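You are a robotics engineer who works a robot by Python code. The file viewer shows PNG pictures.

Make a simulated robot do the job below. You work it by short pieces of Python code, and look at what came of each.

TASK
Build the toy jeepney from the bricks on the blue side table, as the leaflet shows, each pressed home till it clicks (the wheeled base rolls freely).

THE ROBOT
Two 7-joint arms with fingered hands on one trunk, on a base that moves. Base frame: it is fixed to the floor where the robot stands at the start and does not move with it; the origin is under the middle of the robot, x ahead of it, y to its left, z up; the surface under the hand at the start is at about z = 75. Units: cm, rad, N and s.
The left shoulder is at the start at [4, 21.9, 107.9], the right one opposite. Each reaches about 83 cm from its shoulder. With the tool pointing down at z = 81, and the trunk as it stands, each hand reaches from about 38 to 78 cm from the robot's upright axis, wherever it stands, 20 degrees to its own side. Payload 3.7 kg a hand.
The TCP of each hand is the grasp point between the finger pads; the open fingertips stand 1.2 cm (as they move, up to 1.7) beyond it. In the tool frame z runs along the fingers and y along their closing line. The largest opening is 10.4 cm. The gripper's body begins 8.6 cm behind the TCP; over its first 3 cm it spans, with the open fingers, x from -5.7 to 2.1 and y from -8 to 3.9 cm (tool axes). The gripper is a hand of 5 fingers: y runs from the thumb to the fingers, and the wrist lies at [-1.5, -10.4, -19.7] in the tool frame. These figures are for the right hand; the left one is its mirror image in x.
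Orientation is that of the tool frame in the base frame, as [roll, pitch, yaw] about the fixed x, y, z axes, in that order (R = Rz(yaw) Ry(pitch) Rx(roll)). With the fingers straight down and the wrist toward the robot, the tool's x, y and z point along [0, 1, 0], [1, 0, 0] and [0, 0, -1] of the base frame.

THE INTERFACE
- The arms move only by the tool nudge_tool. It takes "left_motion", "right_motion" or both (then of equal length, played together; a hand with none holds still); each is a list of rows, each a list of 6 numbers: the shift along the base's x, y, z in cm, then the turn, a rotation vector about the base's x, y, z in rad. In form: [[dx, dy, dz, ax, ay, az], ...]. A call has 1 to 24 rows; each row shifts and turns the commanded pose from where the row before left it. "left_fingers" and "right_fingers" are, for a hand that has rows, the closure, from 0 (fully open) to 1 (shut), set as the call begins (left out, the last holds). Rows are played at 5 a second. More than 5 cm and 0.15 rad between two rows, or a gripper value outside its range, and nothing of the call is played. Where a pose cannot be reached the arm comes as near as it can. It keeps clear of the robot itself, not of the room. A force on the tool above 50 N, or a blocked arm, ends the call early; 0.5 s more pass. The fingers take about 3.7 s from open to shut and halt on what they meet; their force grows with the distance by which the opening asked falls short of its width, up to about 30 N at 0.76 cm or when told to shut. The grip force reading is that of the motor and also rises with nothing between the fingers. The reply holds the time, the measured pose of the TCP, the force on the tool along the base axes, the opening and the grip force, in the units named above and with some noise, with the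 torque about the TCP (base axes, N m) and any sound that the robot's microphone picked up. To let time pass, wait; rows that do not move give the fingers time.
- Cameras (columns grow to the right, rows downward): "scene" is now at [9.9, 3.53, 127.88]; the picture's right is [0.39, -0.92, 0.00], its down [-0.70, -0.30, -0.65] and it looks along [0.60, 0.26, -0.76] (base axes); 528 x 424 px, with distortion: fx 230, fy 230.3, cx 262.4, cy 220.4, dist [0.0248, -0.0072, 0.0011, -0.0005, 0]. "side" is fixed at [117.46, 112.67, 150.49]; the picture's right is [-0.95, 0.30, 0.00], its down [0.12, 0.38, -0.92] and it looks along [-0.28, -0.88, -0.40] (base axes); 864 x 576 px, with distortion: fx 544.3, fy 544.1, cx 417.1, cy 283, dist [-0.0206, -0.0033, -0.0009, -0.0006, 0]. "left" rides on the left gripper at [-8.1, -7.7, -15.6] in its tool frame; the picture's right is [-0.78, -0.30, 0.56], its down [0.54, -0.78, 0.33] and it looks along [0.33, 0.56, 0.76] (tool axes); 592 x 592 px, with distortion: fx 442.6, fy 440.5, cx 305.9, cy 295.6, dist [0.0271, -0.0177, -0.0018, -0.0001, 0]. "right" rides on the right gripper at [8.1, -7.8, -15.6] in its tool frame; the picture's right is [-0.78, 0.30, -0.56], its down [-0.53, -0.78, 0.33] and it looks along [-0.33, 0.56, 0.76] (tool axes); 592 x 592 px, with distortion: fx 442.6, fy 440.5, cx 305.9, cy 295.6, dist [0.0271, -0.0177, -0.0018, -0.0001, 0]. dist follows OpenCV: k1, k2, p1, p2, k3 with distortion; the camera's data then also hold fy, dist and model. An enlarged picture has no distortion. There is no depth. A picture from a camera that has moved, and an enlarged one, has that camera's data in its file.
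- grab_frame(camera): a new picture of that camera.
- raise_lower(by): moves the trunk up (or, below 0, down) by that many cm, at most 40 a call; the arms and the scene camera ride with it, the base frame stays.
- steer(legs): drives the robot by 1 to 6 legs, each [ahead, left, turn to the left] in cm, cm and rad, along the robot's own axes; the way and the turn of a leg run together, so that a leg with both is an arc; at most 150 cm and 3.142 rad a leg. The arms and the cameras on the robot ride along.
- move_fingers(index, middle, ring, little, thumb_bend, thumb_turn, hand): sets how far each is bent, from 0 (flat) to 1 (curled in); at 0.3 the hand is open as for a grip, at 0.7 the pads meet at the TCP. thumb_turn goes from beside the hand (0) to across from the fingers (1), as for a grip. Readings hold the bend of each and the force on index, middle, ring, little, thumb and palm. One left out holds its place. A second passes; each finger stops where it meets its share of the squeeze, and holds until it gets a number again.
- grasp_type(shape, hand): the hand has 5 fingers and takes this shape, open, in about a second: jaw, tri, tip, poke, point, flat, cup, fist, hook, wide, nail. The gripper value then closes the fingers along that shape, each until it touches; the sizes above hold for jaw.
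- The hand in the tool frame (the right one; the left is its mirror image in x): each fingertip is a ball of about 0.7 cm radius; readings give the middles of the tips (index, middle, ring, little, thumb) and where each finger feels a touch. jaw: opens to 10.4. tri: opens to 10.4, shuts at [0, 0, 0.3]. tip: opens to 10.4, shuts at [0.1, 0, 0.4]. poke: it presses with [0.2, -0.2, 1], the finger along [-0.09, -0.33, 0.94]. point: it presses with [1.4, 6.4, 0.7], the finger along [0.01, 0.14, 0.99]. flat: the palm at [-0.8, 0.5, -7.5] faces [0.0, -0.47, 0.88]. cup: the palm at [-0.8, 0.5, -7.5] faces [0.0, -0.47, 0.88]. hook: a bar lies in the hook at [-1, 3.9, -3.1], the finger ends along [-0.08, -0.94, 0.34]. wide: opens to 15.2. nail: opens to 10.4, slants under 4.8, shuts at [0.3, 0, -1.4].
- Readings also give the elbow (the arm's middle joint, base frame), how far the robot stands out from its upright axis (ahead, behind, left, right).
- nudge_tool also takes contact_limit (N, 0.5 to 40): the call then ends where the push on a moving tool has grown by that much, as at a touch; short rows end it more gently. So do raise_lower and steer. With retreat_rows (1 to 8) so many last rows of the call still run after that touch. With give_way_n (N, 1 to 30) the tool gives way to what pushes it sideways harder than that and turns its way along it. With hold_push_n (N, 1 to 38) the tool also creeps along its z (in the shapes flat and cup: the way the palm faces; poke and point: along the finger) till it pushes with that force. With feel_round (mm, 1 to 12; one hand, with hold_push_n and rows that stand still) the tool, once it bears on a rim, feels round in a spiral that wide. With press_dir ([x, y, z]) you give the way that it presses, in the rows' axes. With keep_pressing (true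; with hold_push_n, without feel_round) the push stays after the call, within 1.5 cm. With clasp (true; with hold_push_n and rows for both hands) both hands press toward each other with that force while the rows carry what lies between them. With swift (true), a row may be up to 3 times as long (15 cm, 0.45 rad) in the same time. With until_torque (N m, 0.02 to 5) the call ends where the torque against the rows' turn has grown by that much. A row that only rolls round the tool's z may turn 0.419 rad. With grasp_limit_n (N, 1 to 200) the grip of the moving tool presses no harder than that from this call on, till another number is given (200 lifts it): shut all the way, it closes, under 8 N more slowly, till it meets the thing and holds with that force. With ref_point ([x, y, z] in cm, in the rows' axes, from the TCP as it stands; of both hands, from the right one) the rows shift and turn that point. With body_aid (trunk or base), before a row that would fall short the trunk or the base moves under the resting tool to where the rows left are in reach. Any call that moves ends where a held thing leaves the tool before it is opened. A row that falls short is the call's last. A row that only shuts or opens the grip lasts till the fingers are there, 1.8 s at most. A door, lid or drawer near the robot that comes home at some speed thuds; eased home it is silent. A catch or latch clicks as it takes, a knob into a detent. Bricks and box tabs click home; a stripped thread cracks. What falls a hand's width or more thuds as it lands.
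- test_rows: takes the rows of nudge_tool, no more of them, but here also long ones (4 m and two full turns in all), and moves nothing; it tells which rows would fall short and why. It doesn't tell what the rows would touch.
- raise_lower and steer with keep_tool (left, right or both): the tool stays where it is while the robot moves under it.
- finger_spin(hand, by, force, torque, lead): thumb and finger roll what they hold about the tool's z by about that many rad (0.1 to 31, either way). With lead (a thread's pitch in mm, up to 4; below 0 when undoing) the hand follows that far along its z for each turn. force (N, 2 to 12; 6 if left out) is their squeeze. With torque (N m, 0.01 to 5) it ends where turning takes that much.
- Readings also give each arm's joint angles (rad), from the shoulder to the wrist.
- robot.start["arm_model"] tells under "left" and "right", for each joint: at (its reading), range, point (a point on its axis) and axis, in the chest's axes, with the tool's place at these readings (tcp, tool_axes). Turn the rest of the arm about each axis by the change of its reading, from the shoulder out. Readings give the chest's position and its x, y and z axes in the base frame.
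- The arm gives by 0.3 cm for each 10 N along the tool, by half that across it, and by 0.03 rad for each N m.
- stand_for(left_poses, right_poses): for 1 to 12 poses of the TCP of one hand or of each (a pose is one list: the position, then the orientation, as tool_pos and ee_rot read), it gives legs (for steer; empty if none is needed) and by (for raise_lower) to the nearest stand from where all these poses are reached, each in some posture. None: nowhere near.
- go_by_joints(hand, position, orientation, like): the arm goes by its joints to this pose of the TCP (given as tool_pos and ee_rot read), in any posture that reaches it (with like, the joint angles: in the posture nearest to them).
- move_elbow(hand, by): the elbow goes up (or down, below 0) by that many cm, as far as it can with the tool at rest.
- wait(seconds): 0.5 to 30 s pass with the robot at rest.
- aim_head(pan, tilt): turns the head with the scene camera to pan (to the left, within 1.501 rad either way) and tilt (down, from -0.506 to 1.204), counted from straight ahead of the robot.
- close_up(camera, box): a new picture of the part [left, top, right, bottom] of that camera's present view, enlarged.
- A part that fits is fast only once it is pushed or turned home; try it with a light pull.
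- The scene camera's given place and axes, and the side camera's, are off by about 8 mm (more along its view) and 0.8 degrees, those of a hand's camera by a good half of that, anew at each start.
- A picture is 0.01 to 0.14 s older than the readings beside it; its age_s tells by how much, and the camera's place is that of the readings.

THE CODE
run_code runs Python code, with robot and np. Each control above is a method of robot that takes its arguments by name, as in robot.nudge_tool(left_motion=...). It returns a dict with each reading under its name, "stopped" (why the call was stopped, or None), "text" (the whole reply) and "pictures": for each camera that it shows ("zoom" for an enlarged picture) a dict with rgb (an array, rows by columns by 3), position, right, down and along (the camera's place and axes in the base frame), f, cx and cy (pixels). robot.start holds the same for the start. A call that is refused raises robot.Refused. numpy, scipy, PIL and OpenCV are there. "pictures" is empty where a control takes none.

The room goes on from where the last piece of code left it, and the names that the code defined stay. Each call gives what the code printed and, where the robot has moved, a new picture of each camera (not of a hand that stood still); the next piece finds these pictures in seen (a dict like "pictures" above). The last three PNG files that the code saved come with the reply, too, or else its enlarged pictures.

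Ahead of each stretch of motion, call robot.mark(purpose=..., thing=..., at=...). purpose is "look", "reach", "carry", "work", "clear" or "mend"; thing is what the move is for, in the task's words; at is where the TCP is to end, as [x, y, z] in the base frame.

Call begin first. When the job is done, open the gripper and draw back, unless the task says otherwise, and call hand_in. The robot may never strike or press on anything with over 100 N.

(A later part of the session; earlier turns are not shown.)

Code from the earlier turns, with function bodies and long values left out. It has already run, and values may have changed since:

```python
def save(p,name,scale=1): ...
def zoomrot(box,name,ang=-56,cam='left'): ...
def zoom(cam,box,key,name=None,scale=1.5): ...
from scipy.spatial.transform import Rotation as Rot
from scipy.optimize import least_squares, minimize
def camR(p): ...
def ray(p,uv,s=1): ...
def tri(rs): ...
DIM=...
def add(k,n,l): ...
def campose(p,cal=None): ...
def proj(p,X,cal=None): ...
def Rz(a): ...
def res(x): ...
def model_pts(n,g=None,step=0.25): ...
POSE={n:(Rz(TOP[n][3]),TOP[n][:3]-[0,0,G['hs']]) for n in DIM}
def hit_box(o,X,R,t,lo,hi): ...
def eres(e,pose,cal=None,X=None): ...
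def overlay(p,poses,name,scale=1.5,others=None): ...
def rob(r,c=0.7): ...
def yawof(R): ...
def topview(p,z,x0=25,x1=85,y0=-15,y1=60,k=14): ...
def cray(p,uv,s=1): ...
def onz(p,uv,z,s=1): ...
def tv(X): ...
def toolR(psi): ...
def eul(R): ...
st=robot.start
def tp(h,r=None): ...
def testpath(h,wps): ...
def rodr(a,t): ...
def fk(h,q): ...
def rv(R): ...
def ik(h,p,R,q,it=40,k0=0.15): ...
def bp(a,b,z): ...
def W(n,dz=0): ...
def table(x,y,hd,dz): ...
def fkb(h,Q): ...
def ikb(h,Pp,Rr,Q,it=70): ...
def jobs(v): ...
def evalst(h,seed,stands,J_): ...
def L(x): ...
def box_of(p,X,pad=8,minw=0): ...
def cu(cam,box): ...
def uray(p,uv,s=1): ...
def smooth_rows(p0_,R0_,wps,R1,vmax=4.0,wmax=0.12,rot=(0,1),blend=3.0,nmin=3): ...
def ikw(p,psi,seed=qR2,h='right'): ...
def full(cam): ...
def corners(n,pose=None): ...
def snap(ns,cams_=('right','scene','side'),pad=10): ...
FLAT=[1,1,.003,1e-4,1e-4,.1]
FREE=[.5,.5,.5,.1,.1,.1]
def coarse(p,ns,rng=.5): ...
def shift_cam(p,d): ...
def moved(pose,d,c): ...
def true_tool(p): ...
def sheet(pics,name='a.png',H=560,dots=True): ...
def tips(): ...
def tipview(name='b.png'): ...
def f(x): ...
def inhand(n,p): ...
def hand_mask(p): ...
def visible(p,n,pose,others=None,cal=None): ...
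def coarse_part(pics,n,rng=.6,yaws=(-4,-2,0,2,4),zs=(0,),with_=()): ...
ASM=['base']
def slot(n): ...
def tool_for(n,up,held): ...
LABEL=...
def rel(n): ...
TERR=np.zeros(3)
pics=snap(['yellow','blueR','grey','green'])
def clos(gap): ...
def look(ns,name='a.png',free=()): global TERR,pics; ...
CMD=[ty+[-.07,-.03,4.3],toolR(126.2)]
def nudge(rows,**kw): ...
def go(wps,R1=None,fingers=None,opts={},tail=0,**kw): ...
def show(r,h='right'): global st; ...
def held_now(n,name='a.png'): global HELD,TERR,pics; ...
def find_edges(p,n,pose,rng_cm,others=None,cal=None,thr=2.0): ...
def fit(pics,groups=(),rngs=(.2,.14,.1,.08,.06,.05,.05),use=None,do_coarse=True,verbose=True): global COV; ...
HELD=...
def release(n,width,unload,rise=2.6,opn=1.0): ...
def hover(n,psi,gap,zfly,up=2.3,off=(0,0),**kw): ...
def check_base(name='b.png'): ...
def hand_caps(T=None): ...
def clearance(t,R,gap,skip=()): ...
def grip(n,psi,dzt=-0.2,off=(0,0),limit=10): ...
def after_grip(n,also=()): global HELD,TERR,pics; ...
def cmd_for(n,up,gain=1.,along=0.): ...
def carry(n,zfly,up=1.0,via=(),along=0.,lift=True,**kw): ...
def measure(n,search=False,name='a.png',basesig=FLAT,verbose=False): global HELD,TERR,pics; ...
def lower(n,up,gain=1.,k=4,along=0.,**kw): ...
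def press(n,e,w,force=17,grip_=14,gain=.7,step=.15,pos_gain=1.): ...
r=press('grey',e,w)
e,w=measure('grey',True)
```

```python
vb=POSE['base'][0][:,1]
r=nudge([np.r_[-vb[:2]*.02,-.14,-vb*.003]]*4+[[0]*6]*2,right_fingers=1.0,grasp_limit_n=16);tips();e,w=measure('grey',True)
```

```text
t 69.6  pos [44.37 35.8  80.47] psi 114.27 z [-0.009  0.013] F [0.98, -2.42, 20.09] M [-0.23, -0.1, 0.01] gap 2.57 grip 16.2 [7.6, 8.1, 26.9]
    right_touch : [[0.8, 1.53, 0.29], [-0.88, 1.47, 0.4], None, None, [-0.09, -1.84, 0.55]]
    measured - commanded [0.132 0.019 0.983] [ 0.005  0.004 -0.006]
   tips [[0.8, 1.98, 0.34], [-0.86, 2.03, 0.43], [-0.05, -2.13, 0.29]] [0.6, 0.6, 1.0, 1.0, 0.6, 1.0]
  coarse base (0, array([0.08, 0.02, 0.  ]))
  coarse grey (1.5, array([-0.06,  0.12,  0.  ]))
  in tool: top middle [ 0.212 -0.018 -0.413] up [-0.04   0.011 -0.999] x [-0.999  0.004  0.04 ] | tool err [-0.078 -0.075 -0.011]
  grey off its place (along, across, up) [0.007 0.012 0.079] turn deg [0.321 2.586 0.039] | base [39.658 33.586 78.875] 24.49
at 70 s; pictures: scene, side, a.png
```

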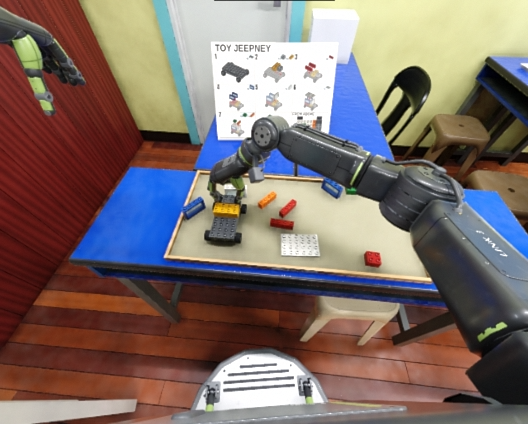

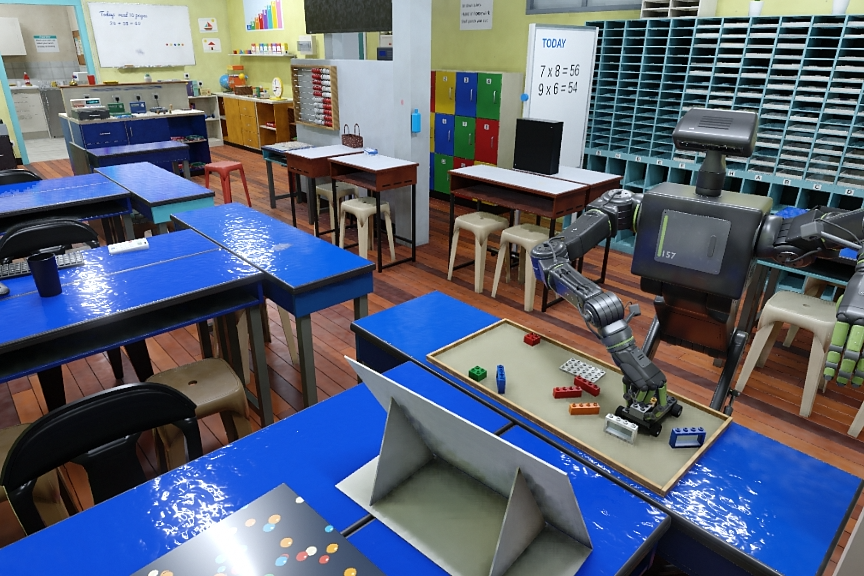

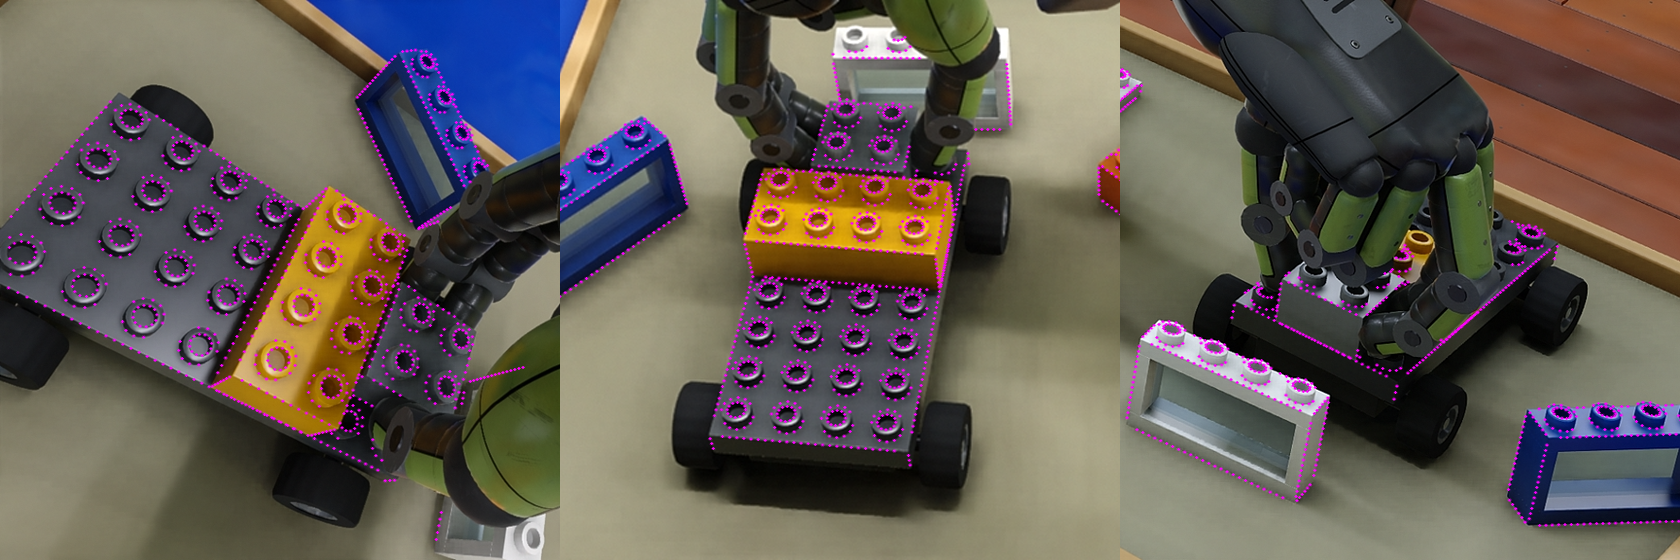

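```python
ub=POSE['base'][0][:,0]
r=nudge([np.r_[-ub[:2]*.02,-.07,-vb*.012-ub*.005]]*4+[[0]*6]*2);tips();e,w=measure('grey',True)
```

```text
t 70.9  pos [44.22 35.76 80.59] psi 114.44 z [0.035 0.023] F [1.02, -2.31, 23.22] M [-0.02, 0.2, -0.01] gap 2.59 grip 16.3 [18.3, 7.0, 23.4]
    right_touch : [[1.07, 1.82, 0.82], [-0.98, 1.52, 0.34], None, None, [-0.08, -1.78, 0.56]]
    measured - commanded [0.054 0.012 1.383] [ 0.014  0.011 -0.003]
   tips [[0.83, 1.92, 0.33], [-0.93, 1.92, 0.42], [-0.1, -2.24, 0.31]] [0.61, 0.61, 1.0, 1.0, 0.6, 1.0]
  coarse base (0, array([-0.1 , -0.04,  0.  ]))
  coarse grey (0, array([-0.06,  0.  , -0.15]))
  in tool: top middle [ 0.252 -0.015 -0.257] up [-0.055  0.014 -0.998] x [-0.998 -0.001  0.055] | tool err [-0.024 -0.061 -0.001]
  grey off its place (along, across, up) [ 0.    -0.002  0.041] turn deg [-0.412  0.859 -0.086] | base [39.576 33.561 78.876] 24.52
at 71 s; pictures: scene, side, a.png
```

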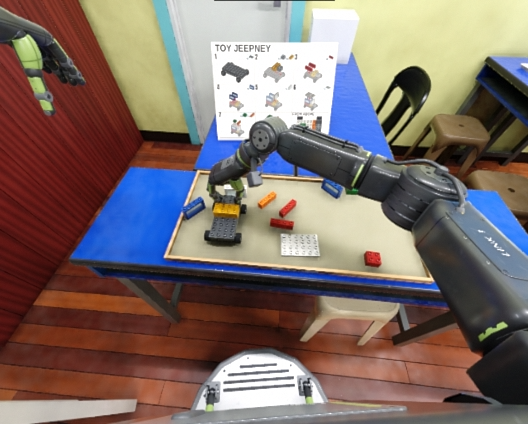

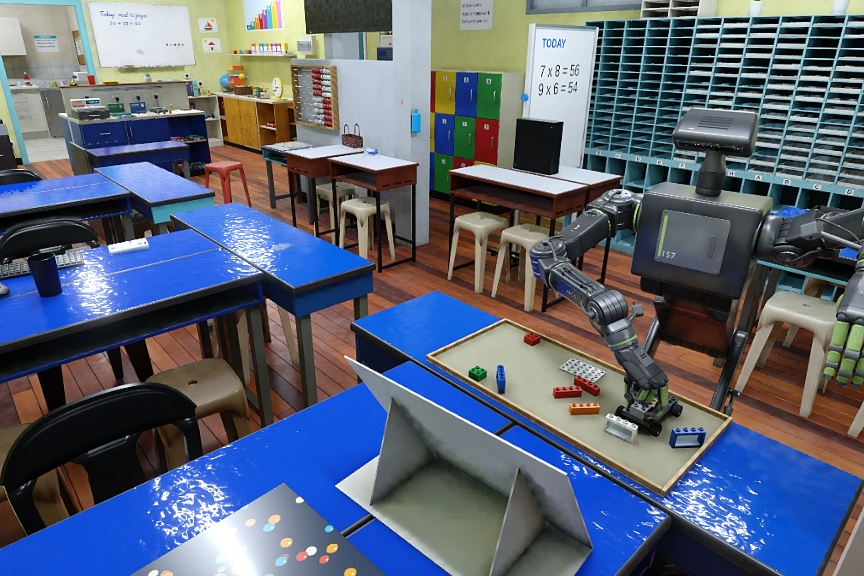

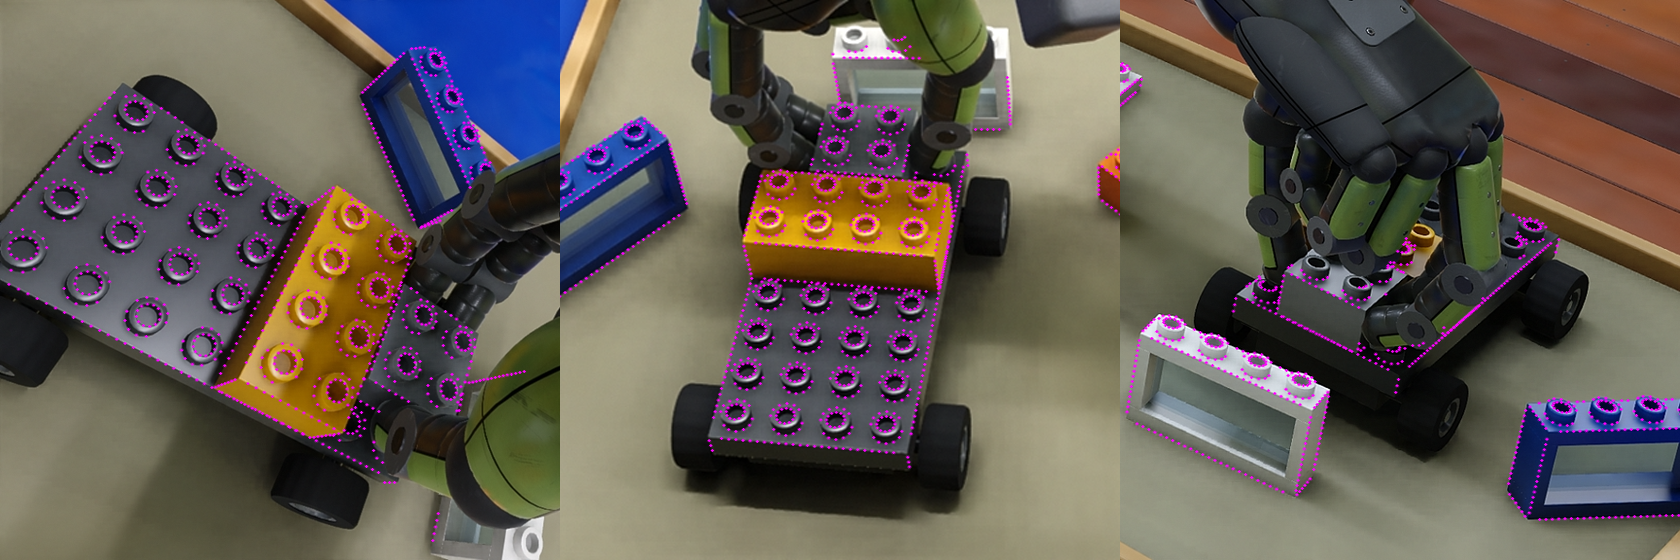

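```python
r=nudge([np.r_[-vb[:2]*.02,-.14,-vb*.002]]*4+[[0]*6]*2);tips();e,w=measure('grey',True)
```

```text
t 72.2  pos [44.26 35.81 80.58] psi 114.16 z [0.047 0.028] F [1.37, -3.56, 32.42] M [-0.06, 0.17, -0.09] gap 2.61 grip 16.1 [23.0, 6.6, 28.9]
    right_touch : [[1.1, 1.77, 0.87], [-0.9, 1.41, 0.34], None, None, [-0.16, -1.93, 0.56]]
    measured - commanded [0.061 0.135 1.933] [ 0.016  0.008 -0.008]
   tips [[0.83, 1.92, 0.33], [-0.93, 1.92, 0.42], [-0.1, -2.24, 0.31]] [0.61, 0.61, 1.0, 1.0, 0.61, 1.0]
  coarse base (0, array([ 0.02, -0.04,  0.  ]))
  coarse grey (0, array([ 0.18, -0.06,  0.  ]))
  in tool: top middle [ 0.12  -0.13  -0.284] up [-0.055  0.016 -0.998] x [-0.998  0.008  0.056] | tool err [-0.154 -0.019 -0.03 ]
  grey off its place (along, across, up) [ 0.011 -0.003  0.032] turn deg [-0.506  0.265  0.022] | base [39.659 33.601 78.875] 24.55
at 72 s; pictures: scene, side, a.png
```

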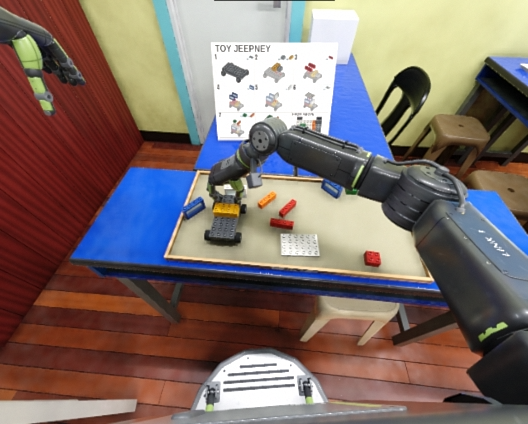

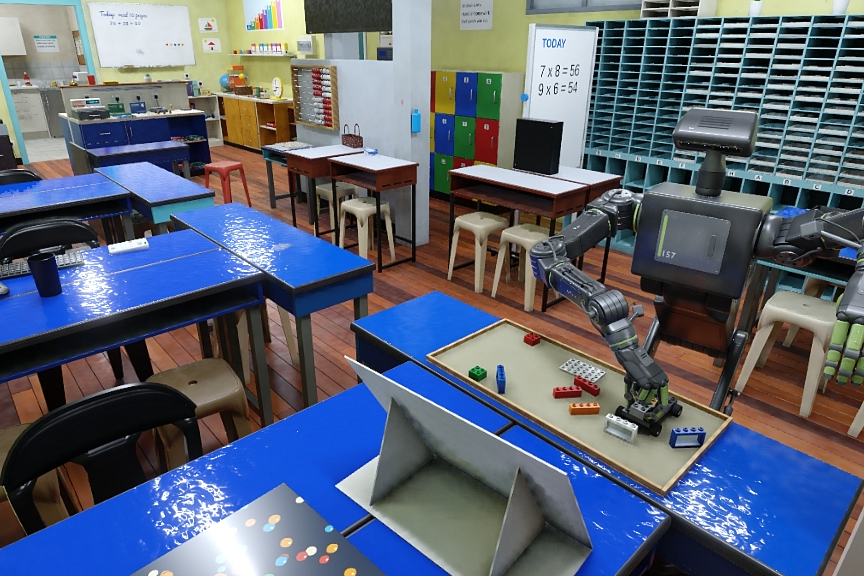

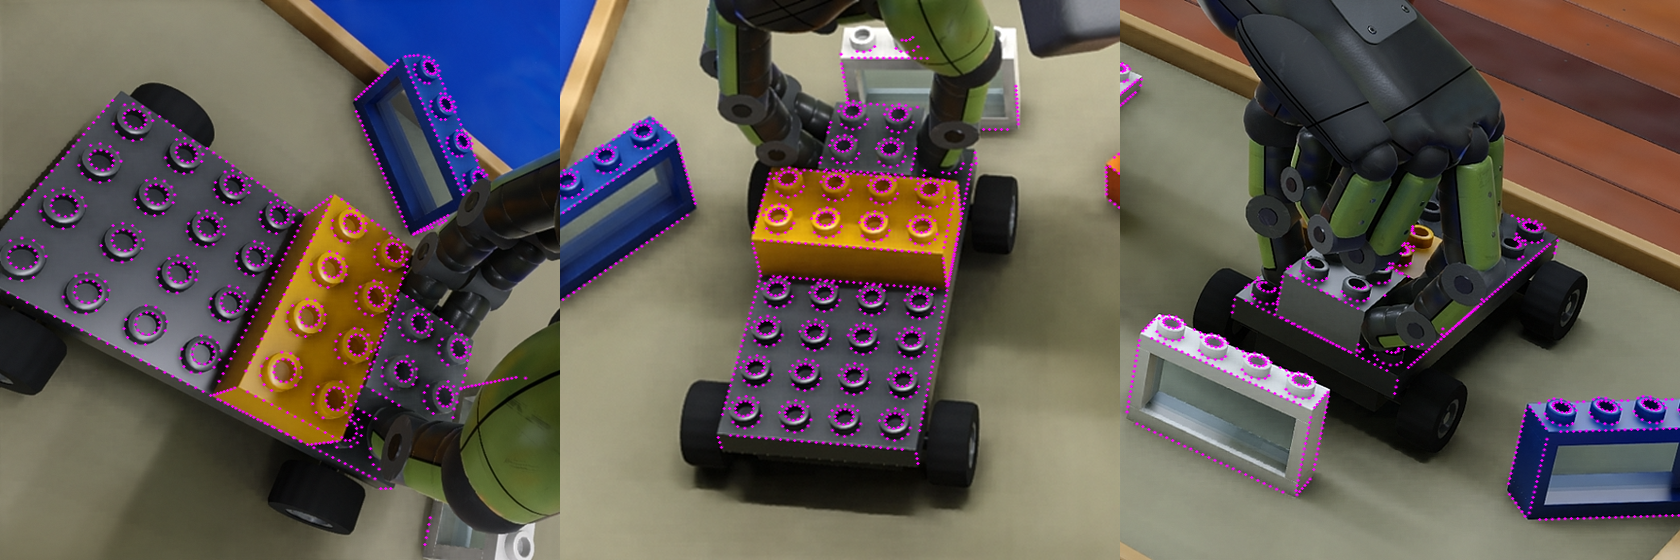

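```python
tg=slot('grey')[1]
robot.mark(purpose='work',thing=LABEL['grey'],at=L(tg+[0,0,1.45]))
r=nudge([np.r_[vb[:2]*.03,.37,0,0,0]]*5)
r=nudge([[0]*6],right_fingers=clos(3.9))
look(['yellow','grey'])
d=tg+[0,0,1.95]-(tp('right')[0]+TERR)
r=go([CMD[0]+[0,0,1.2],CMD[0]+d],toolR(114.6),vmax=.6,rot=(.2,1))
r=nudge([[0]*6],right_fingers=1.0,grasp_limit_n=10);tips()
def seat(ns,name='a.png',verbose=False):
    """measure parts that sit on the model, each by itself"""
    global pics,TERR
    rest=[m for m in ASM if m not in ns];pics=snap(rest+list(ns));coarse_part(pics[1:],'base',.7,(-2,-1,0,1,2),with_=rest[1:]+list(ns))
    fit(pics,[(rest+list(ns),FLAT)],verbose=False,rngs=(.2,.14,.1));fit(pics,[(rest,FLAT)]+[([n],FREE) for n in ns],do_coarse=False,verbose=verbose);sheet(pics,name)
    t=true_tool(pics[0])[0];TERR=t-tp('right')[0];print('  tool on base',POSE['base'][0].T@(t-POSE['base'][1]));return [rel(n) for n in ns]
seat(['grey'])
```

```text
t 73.5  pos [44.26 35.74 80.58] psi 114.44 z [0.049 0.014] F [0.8, -1.0, 3.8] M [0.03, 0.1, 0.0] gap 2.51 grip 16.1 [10.9, 7.5, 16.0]
    right_touch : [[0.96, 1.63, 0.63], [-0.83, 1.54, 0.37], None, None, [-0.07, -1.71, 0.25]]
    measured - commanded [ 0.123 -0.071  0.083] [ 0.001  0.005 -0.003]
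t 75.2  pos [44.27 35.72 80.57] psi 114.33 z [0.046 0.012] F [0.16, -0.15, 0.72] M [-0.01, 0.03, -0.03] gap 4.01 grip 0.0 [0.0, 0.0, 0.0]
    measured - commanded [ 0.133 -0.091  0.073] [-0.001  0.008 -0.005]
  right [-0.029 -0.107  0.107 -0.002 -0.006  0.003] base:218/0.009 grey:135/0.006 yellow:304/0.005 blueL:49/0.012 ws:15/0.042
  scene [-0.038 -0.562 -0.032 -0.008  0.    -0.001] base:469/0.009 grey:148/0.012 yellow:311/0.012 orange:110/0.014 blueL:185/0.014 ws:40/0.010
  side [-0.005 -0.001  0.001  0.    -0.     0.   ] base:103/0.028 grey:84/0.031 yellow:20/0.030 redA:157/0.008 redB:32/0.007 orange:125/0.008 blueL:208/0.005 ws:209/0.008 roof:434/0.009
  tool err [-0.13   0.014 -0.139] [-0.005  0.004 -0.002]
t 77.0  pos [44.01 35.65 82.66] psi 114.44 z [-0.001 -0.005] F [0.1, -1.0, 0.9] M [-0.02, -0.01, 0.01] gap 3.9 grip 0.0 [0.0, 0.0, 0.0]
    measured - commanded [-0.012 -0.023 -0.151] [-0.005  0.001 -0.003]
t 79.1  pos [44.02 35.64 82.71] psi 114.44 z [-0.001 -0.005] F [-0.14, 0.04, -0.12] M [0.02, 0.01, 0.0] gap 0.0 grip 3.6 [0.0, 0.1, 0.0]
    measured - commanded [-0.002 -0.033 -0.101] [-0.005  0.001 -0.003]
   tips [[0.84, 0.39, 0.39], [-0.88, 0.55, 0.36], [-0.11, -0.44, 0.34]] [0.7, 0.7, 0.96, 0.96, 0.7, 1.0]
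  coarse base (0, array([-0.1, -0.1,  0. ]))
  tool on base [4.715 0.082 3.788]
  grey off its place (along, across, up) [0.004 0.004 0.038] turn deg [-0.554  0.254  0.137] | base [39.592 33.566 78.877] 24.55
at 79 s; pictures: scene, right, side, a.png
```

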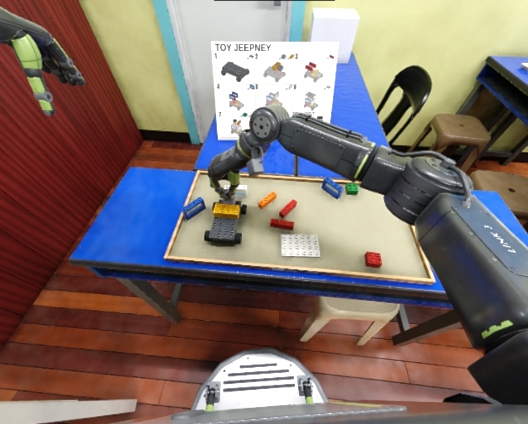

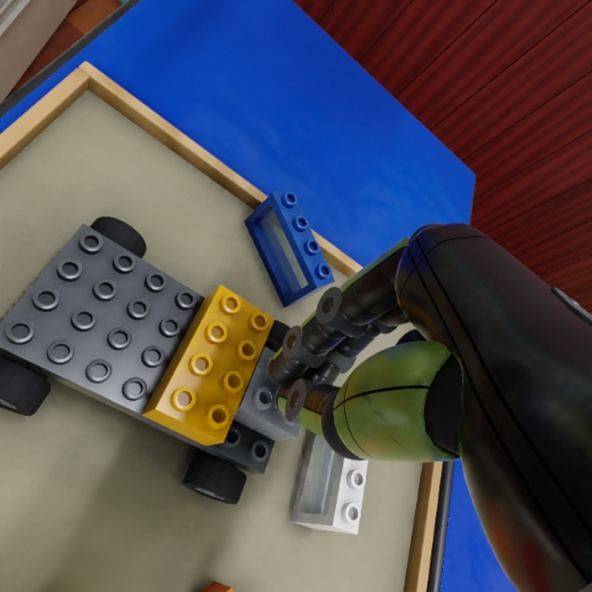

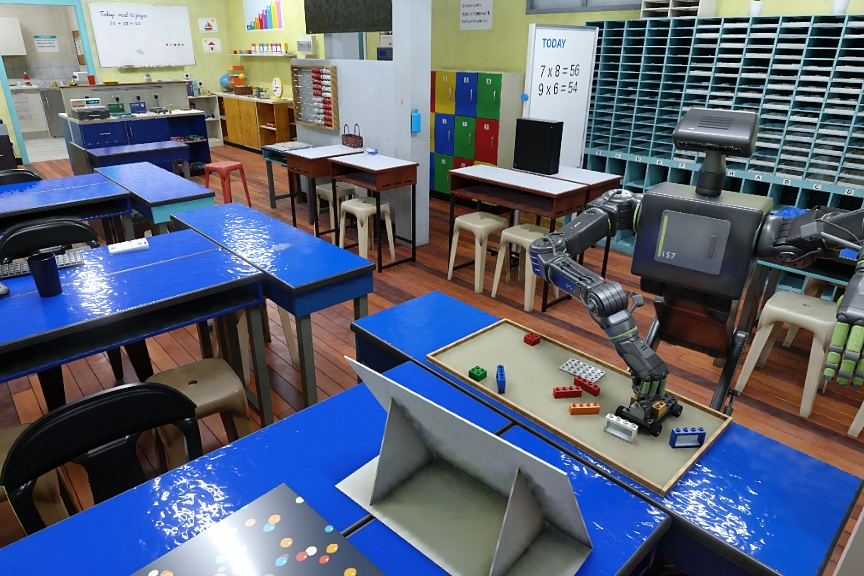

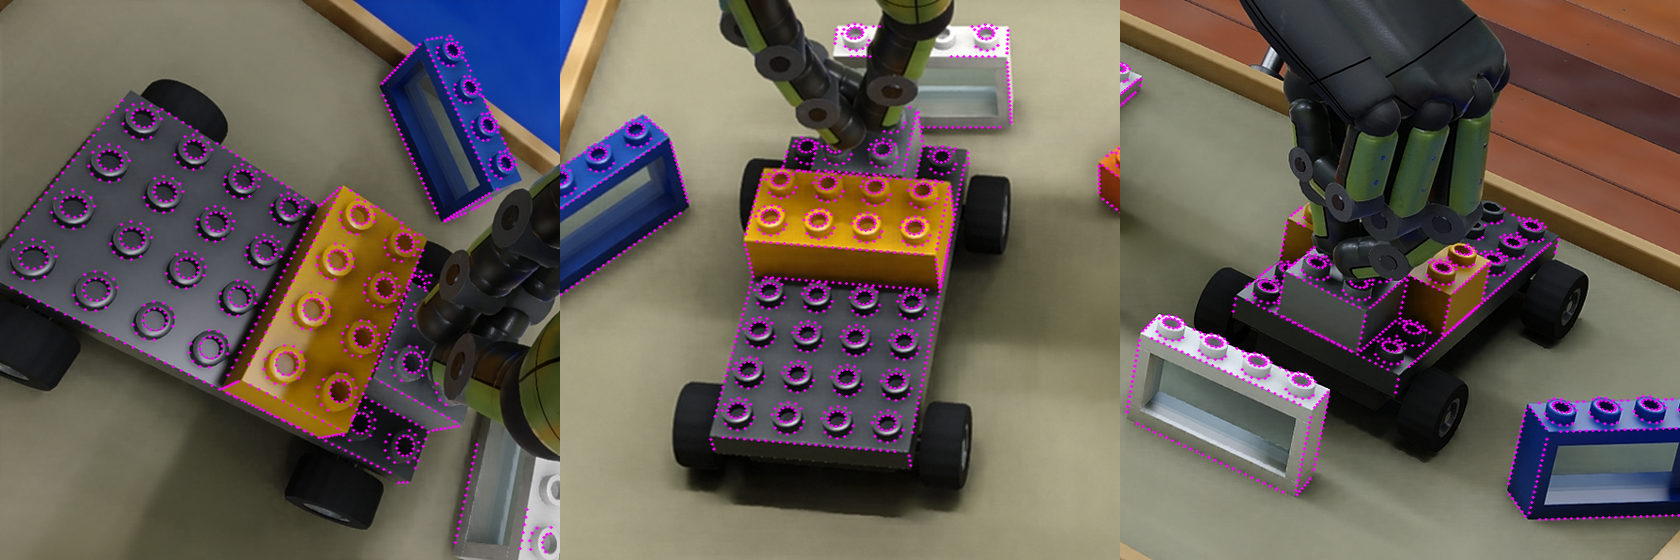

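```python
r=nudge([np.r_[-vb[:2]*.45,-.05,0,0,0]]+[np.r_[-vb[:2]*.015,-.22,0,0,0]]*8+[[0]*6]*2);tips();seat(['grey'])
```

```text
t 81.4  pos [44.31 35.36 82.09] psi 114.21 z [-0.006  0.008] F [0.12, -0.49, 19.4] M [-0.09, 0.16, -0.01] gap 0.0 grip 10.0 [21.1, 0.0, 0.0]
    right_touch : [[0.97, 0.07, 0.8], None, None, None, None]
    heard : click
    measured - commanded [0.052 0.206 1.089] [ 0.008  0.006 -0.007]
   tips [[0.85, 0.15, 0.26], [-0.85, 0.42, 0.32], [-0.1, -0.26, 0.27]] [0.71, 0.71, 1.0, 1.0, 0.7, 1.0]
  coarse base (-1, array([0.68, 0.68, 0.  ]))
  tool on base [ 4.103 -0.406  3.107]
  grey off its place (along, across, up) [0.15  0.061 0.06 ] turn deg [ 1.108 -3.003  9.288] | base [40.328 34.161 78.874] 24.11
at 82 s; pictures: scene, right, side, a.png
```

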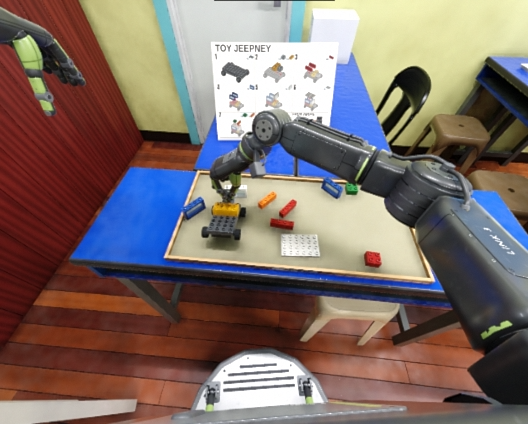

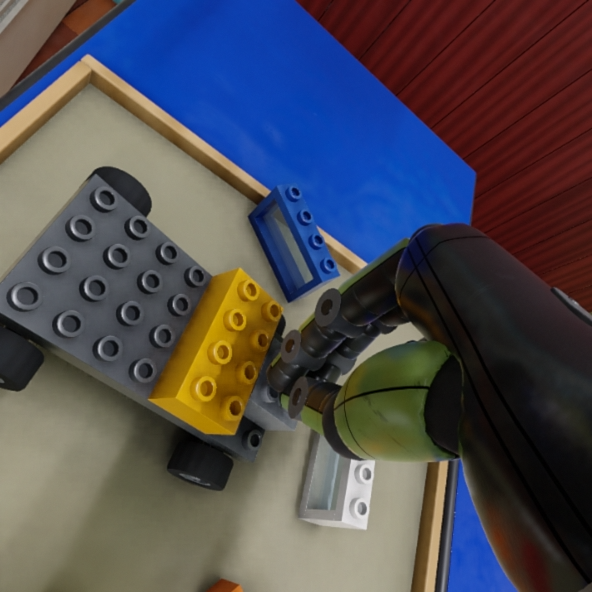

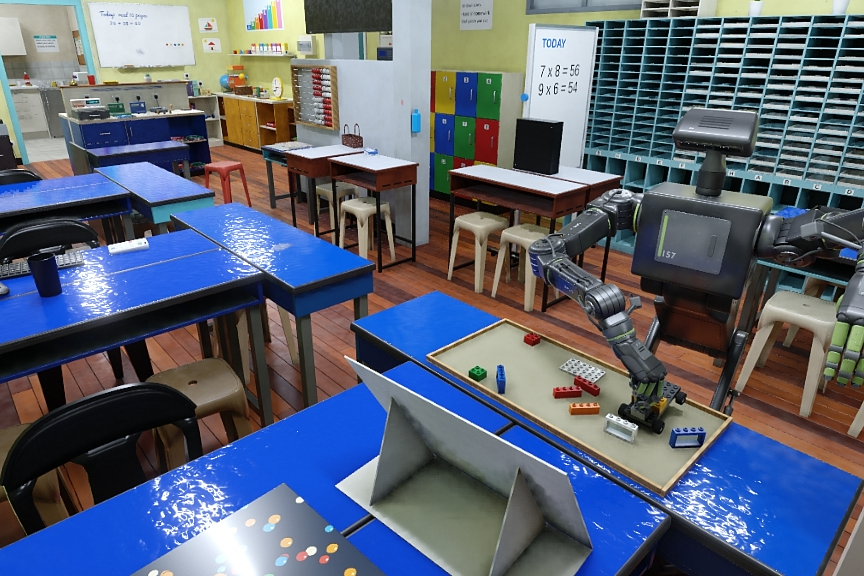

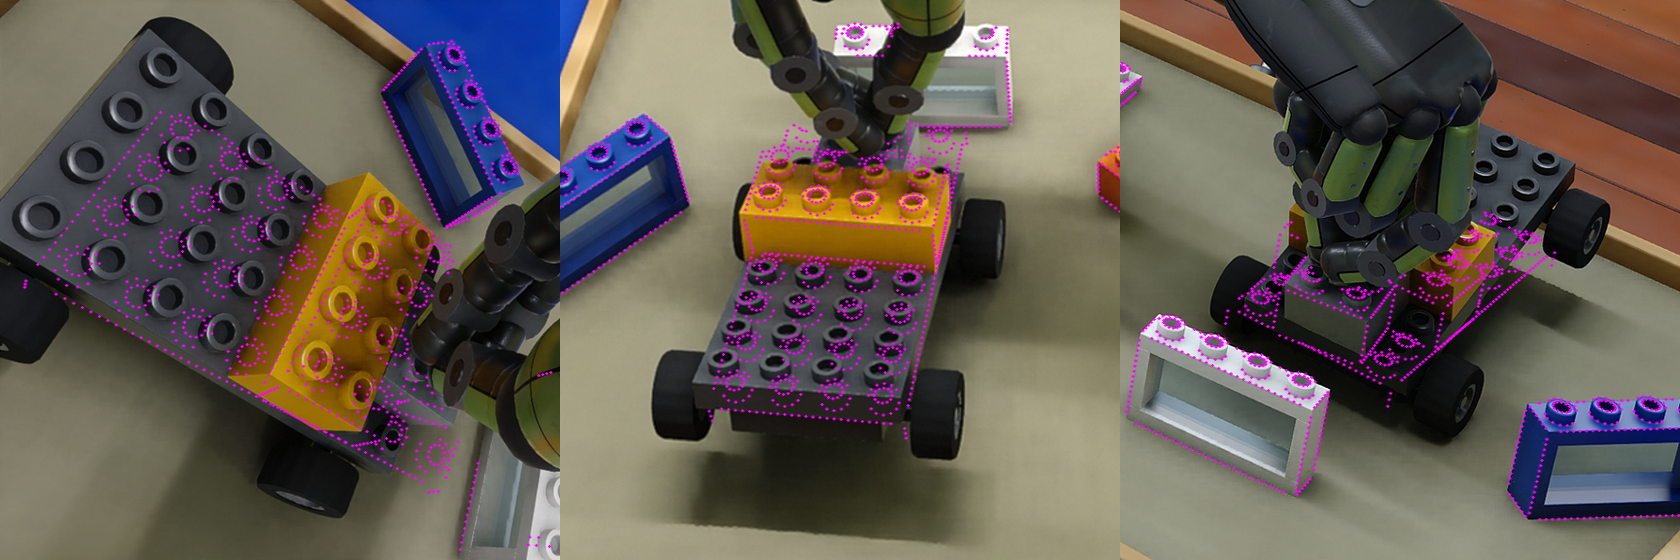

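```python
ASM.append('grey')
B0=(Rz(np.radians(24.55)),np.array([39.592,33.566,78.872]))
def set_base(pose):
    POSE['base']=pose
    for n in ASM[1:]: POSE[n]=slot(n)
ps=snap(ASM)
sR,sS,sD=560/592,560/425,560/576
pS=pics[1]['raw']|{'rgb':pics[1]['rgb']};pR=pics[0]['raw']|{'rgb':pics[0]['rgb']}
offS=(int(round(528*sS))-560)//2
obs=[(pR,(-5.6,2.4,.42),np.array([160,65])/sR),(pR,(-5.6,-2.4,.42),np.array([38,215])/sR),(pR,(.8,2.4,2.34),np.array([383,207])/sR),(pR,(.8,-2.4,2.34),np.array([318,357])/sR),
     (pS,(-5.6,2.4,.42),np.array([722-560+offS,358])/sS),(pS,(-5.6,-2.4,.42),np.array([879-560+offS,369])/sS),(pS,(.8,2.4,2.34),np.array([768-560+offS,192])/sS),(pS,(.8,-2.4,2.34),np.array([913-560+offS,202])/sS)]
def f(x):
    R,t=moved(B0,x,B0[1]);return np.concatenate([proj(p,R@np.array(X)+t)[0]-uv for p,X,uv in obs])
s=least_squares(f,np.zeros(6));print(np.abs(s.fun).max());set_base(moved(B0,s.x,B0[1]))
pics=snap(ASM);fit(pics,[(ASM,FREE)]);sheet(pics)
R,t=POSE['base'];print(B0[0].T@(t-B0[1]),np.degrees(B0[0].T@rv(R@B0[0].T)))
tt,Rt=true_tool(pics[0]);print('tips on base',(np.array(st['right_fingertips'])[[0,1,4]]@Rt.T+tt-t)@R,'touch',(Rt@st['right_touch'][0]+tt-t)@R)
```

```text
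3.5283397777001824
  right [-0.026 -0.031 -0.006  0.003 -0.004  0.004] base:487/0.009 grey:57/0.014 yellow:292/0.006 blueL:202/0.013 ws:15/0.005
  scene [-0.062 -0.21  -0.052 -0.003  0.001  0.   ] base:494/0.014 grey:63/0.014 yellow:296/0.016 orange:94/0.010 blueL:205/0.013 ws:90/0.018
  side [-0.002 -0.003  0.     0.    -0.     0.   ] base:287/0.006 grey:100/0.007 yellow:82/0.006 redA:132/0.009 orange:104/0.007 blueL:196/0.004 ws:211/0.006 roof:371/0.010
  moved base [-0.094  0.041  0.064  0.015  0.019 -0.003]
[-0.458 -0.036  1.348] [-0.09  16.892  0.517]
tips on base [[ 3.859 -0.135  2.829]
 [ 5.509  0.11   3.256]
 [ 4.768 -0.559  3.081]] touch [ 3.896 -0.206  2.276]
at 82 s; pictures: a.png
```

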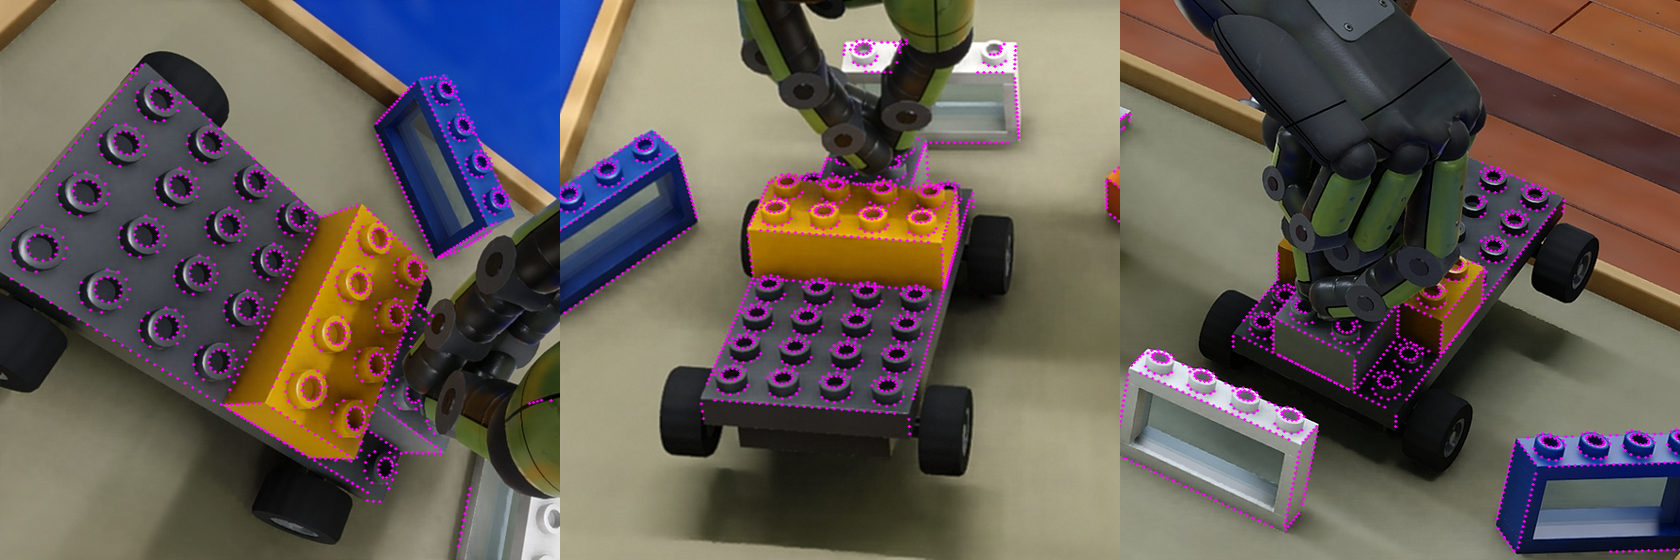

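```python
robot.mark(purpose='mend',thing='wheeled base, back onto its four wheels',at=L(tt+[0,0,1.2]))
r=nudge([np.r_[vb[:2]*.03,.26,0,0,0]]*4+[[0,0,.05,0,0,0]]*14+[[0,0,.12,0,0,0]]*5)
set_base(B0)
save(full('scene'),'c.png',2);check_base()
```

```text
t 86.3  pos [44.35 35.24 83.14] psi 114.33 z [ 0.001 -0.004] F [0.3, -0.8, 0.2] M [-0.02, -0.03, -0.02] gap 0.0 grip 2.6 [0.0, 0.1, 0.0]
    measured - commanded [ 0.142 -0.023 -0.201] [-0.004 -0.001 -0.005]
  coarse base (1, array([ 0.08, -0.04,  0.  ]))
  base [39.683 33.563 78.872] 25.180136334361457
at 86 s; pictures: scene, right, side, c.png, b.png
```

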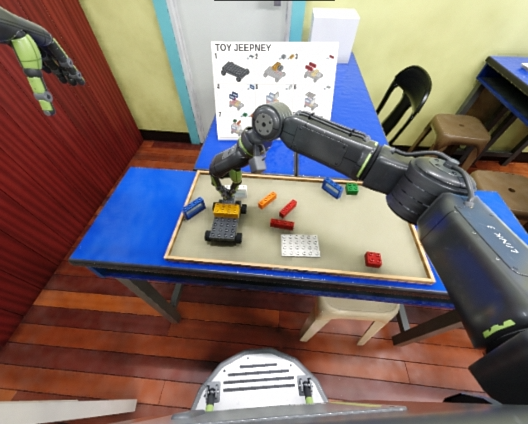

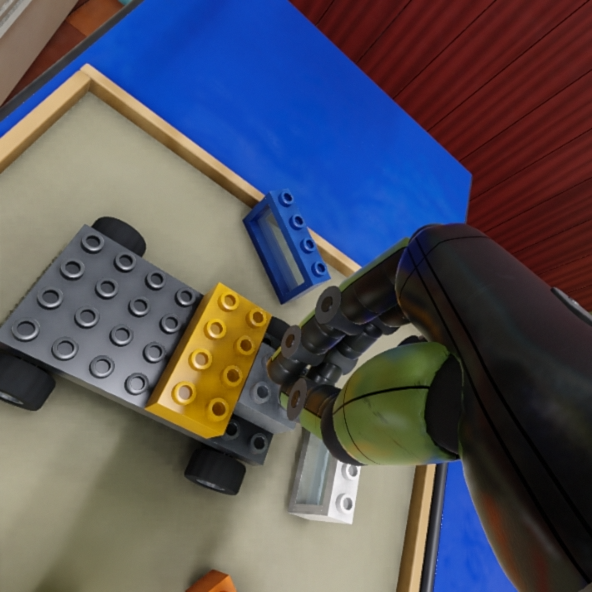

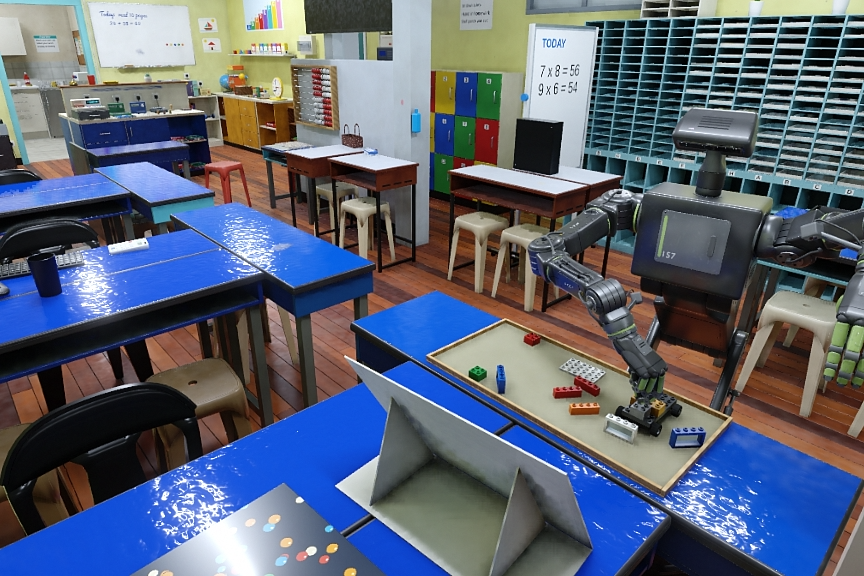

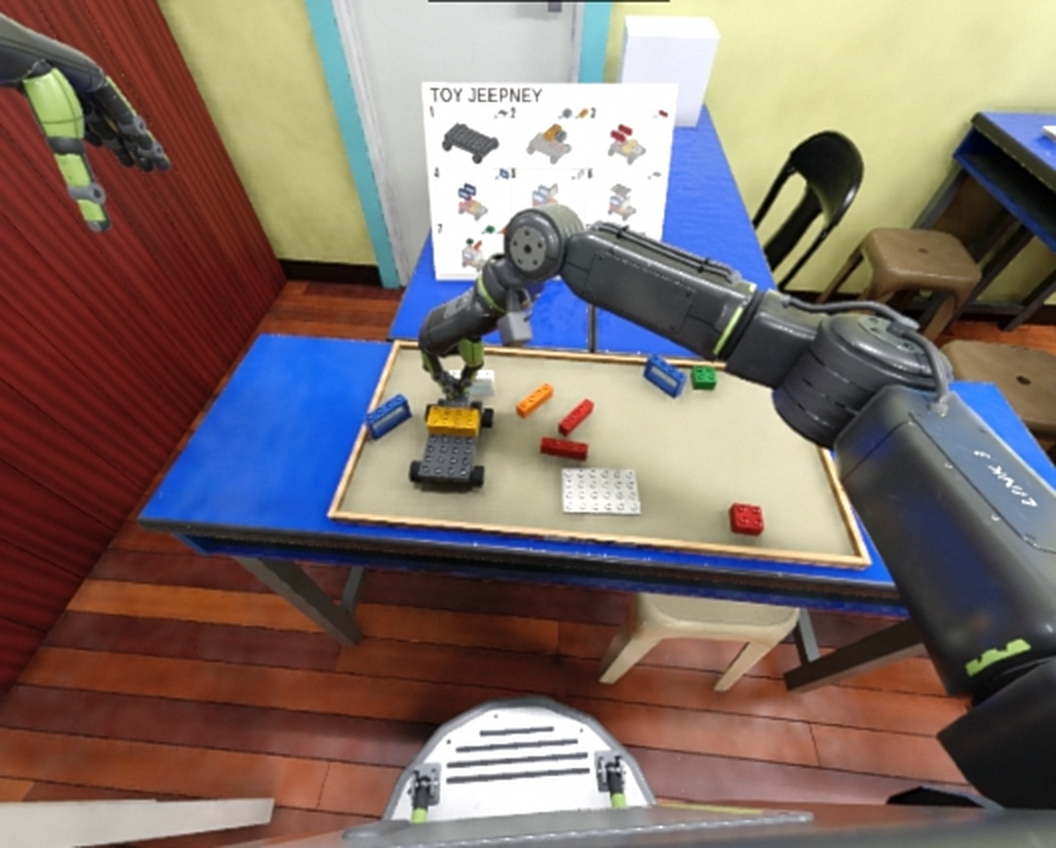

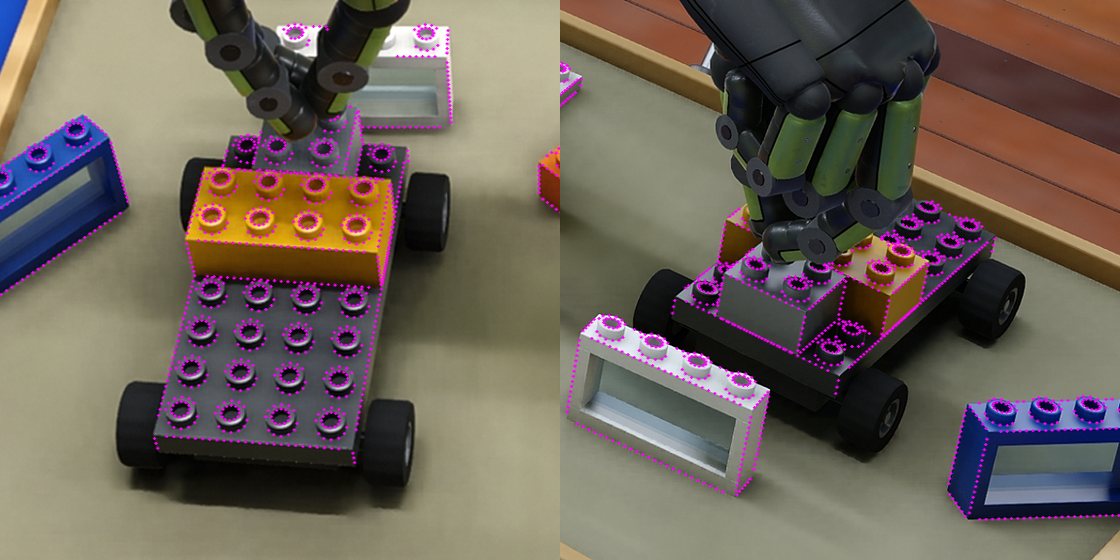

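```python
seat(['grey'],'c.png')
POSE['grey']=slot('grey')
OFFS=np.array([.05,-.1,-.16])
def look(ns,name='a.png',free=(),verbose=False):
    global pics,TERR
    pics=snap(ns,pad=24);fit(pics,[([n],FLAT) for n in free],verbose=verbose);sheet(pics,name);t,R=true_tool(pics[0]);TERR=t-tp('right')[0];print('  tool err',TERR,rv(R@tp('right')[1].T),'true - commanded',t-CMD[0])
r=hover('redB',78.55,3.2,85.0);tips()
look(['redB','redA','orange'])
```

```text
coarse base (0, array([-0.04, -0.04,  0.  ]))
  tool on base [ 4.902 -0.369  4.267]
  grey off its place (along, across, up) [0.024 0.007 0.004] turn deg [ 0.164 -0.529  0.22 ] | base [39.684 33.564 78.873] 25.18
t 88.8  pos [52.56 21.37 79.89] psi 78.85 z [-0.002 -0.003] F [-0.5, 0.3, 0.2] M [0.02, -0.03, 0.07] gap 3.26 grip 0.1 [0.0, 0.0, 0.0]
    measured - commanded [ 0.007 -0.082 -0.153] [-0.003  0.002  0.005]
   tips [[0.9, 2.39, 0.39], [-0.8, 2.25, 0.36], [0.0, -2.36, 0.33]] [0.58, 0.58, 0.95, 0.96, 0.58, 1.0]
  tool err [-0.113 -0.053  0.048] [ 0.001 -0.001  0.001] true - commanded [-0.106 -0.135 -0.105]
at 89 s; pictures: scene, right, side, c.png, a.png
```

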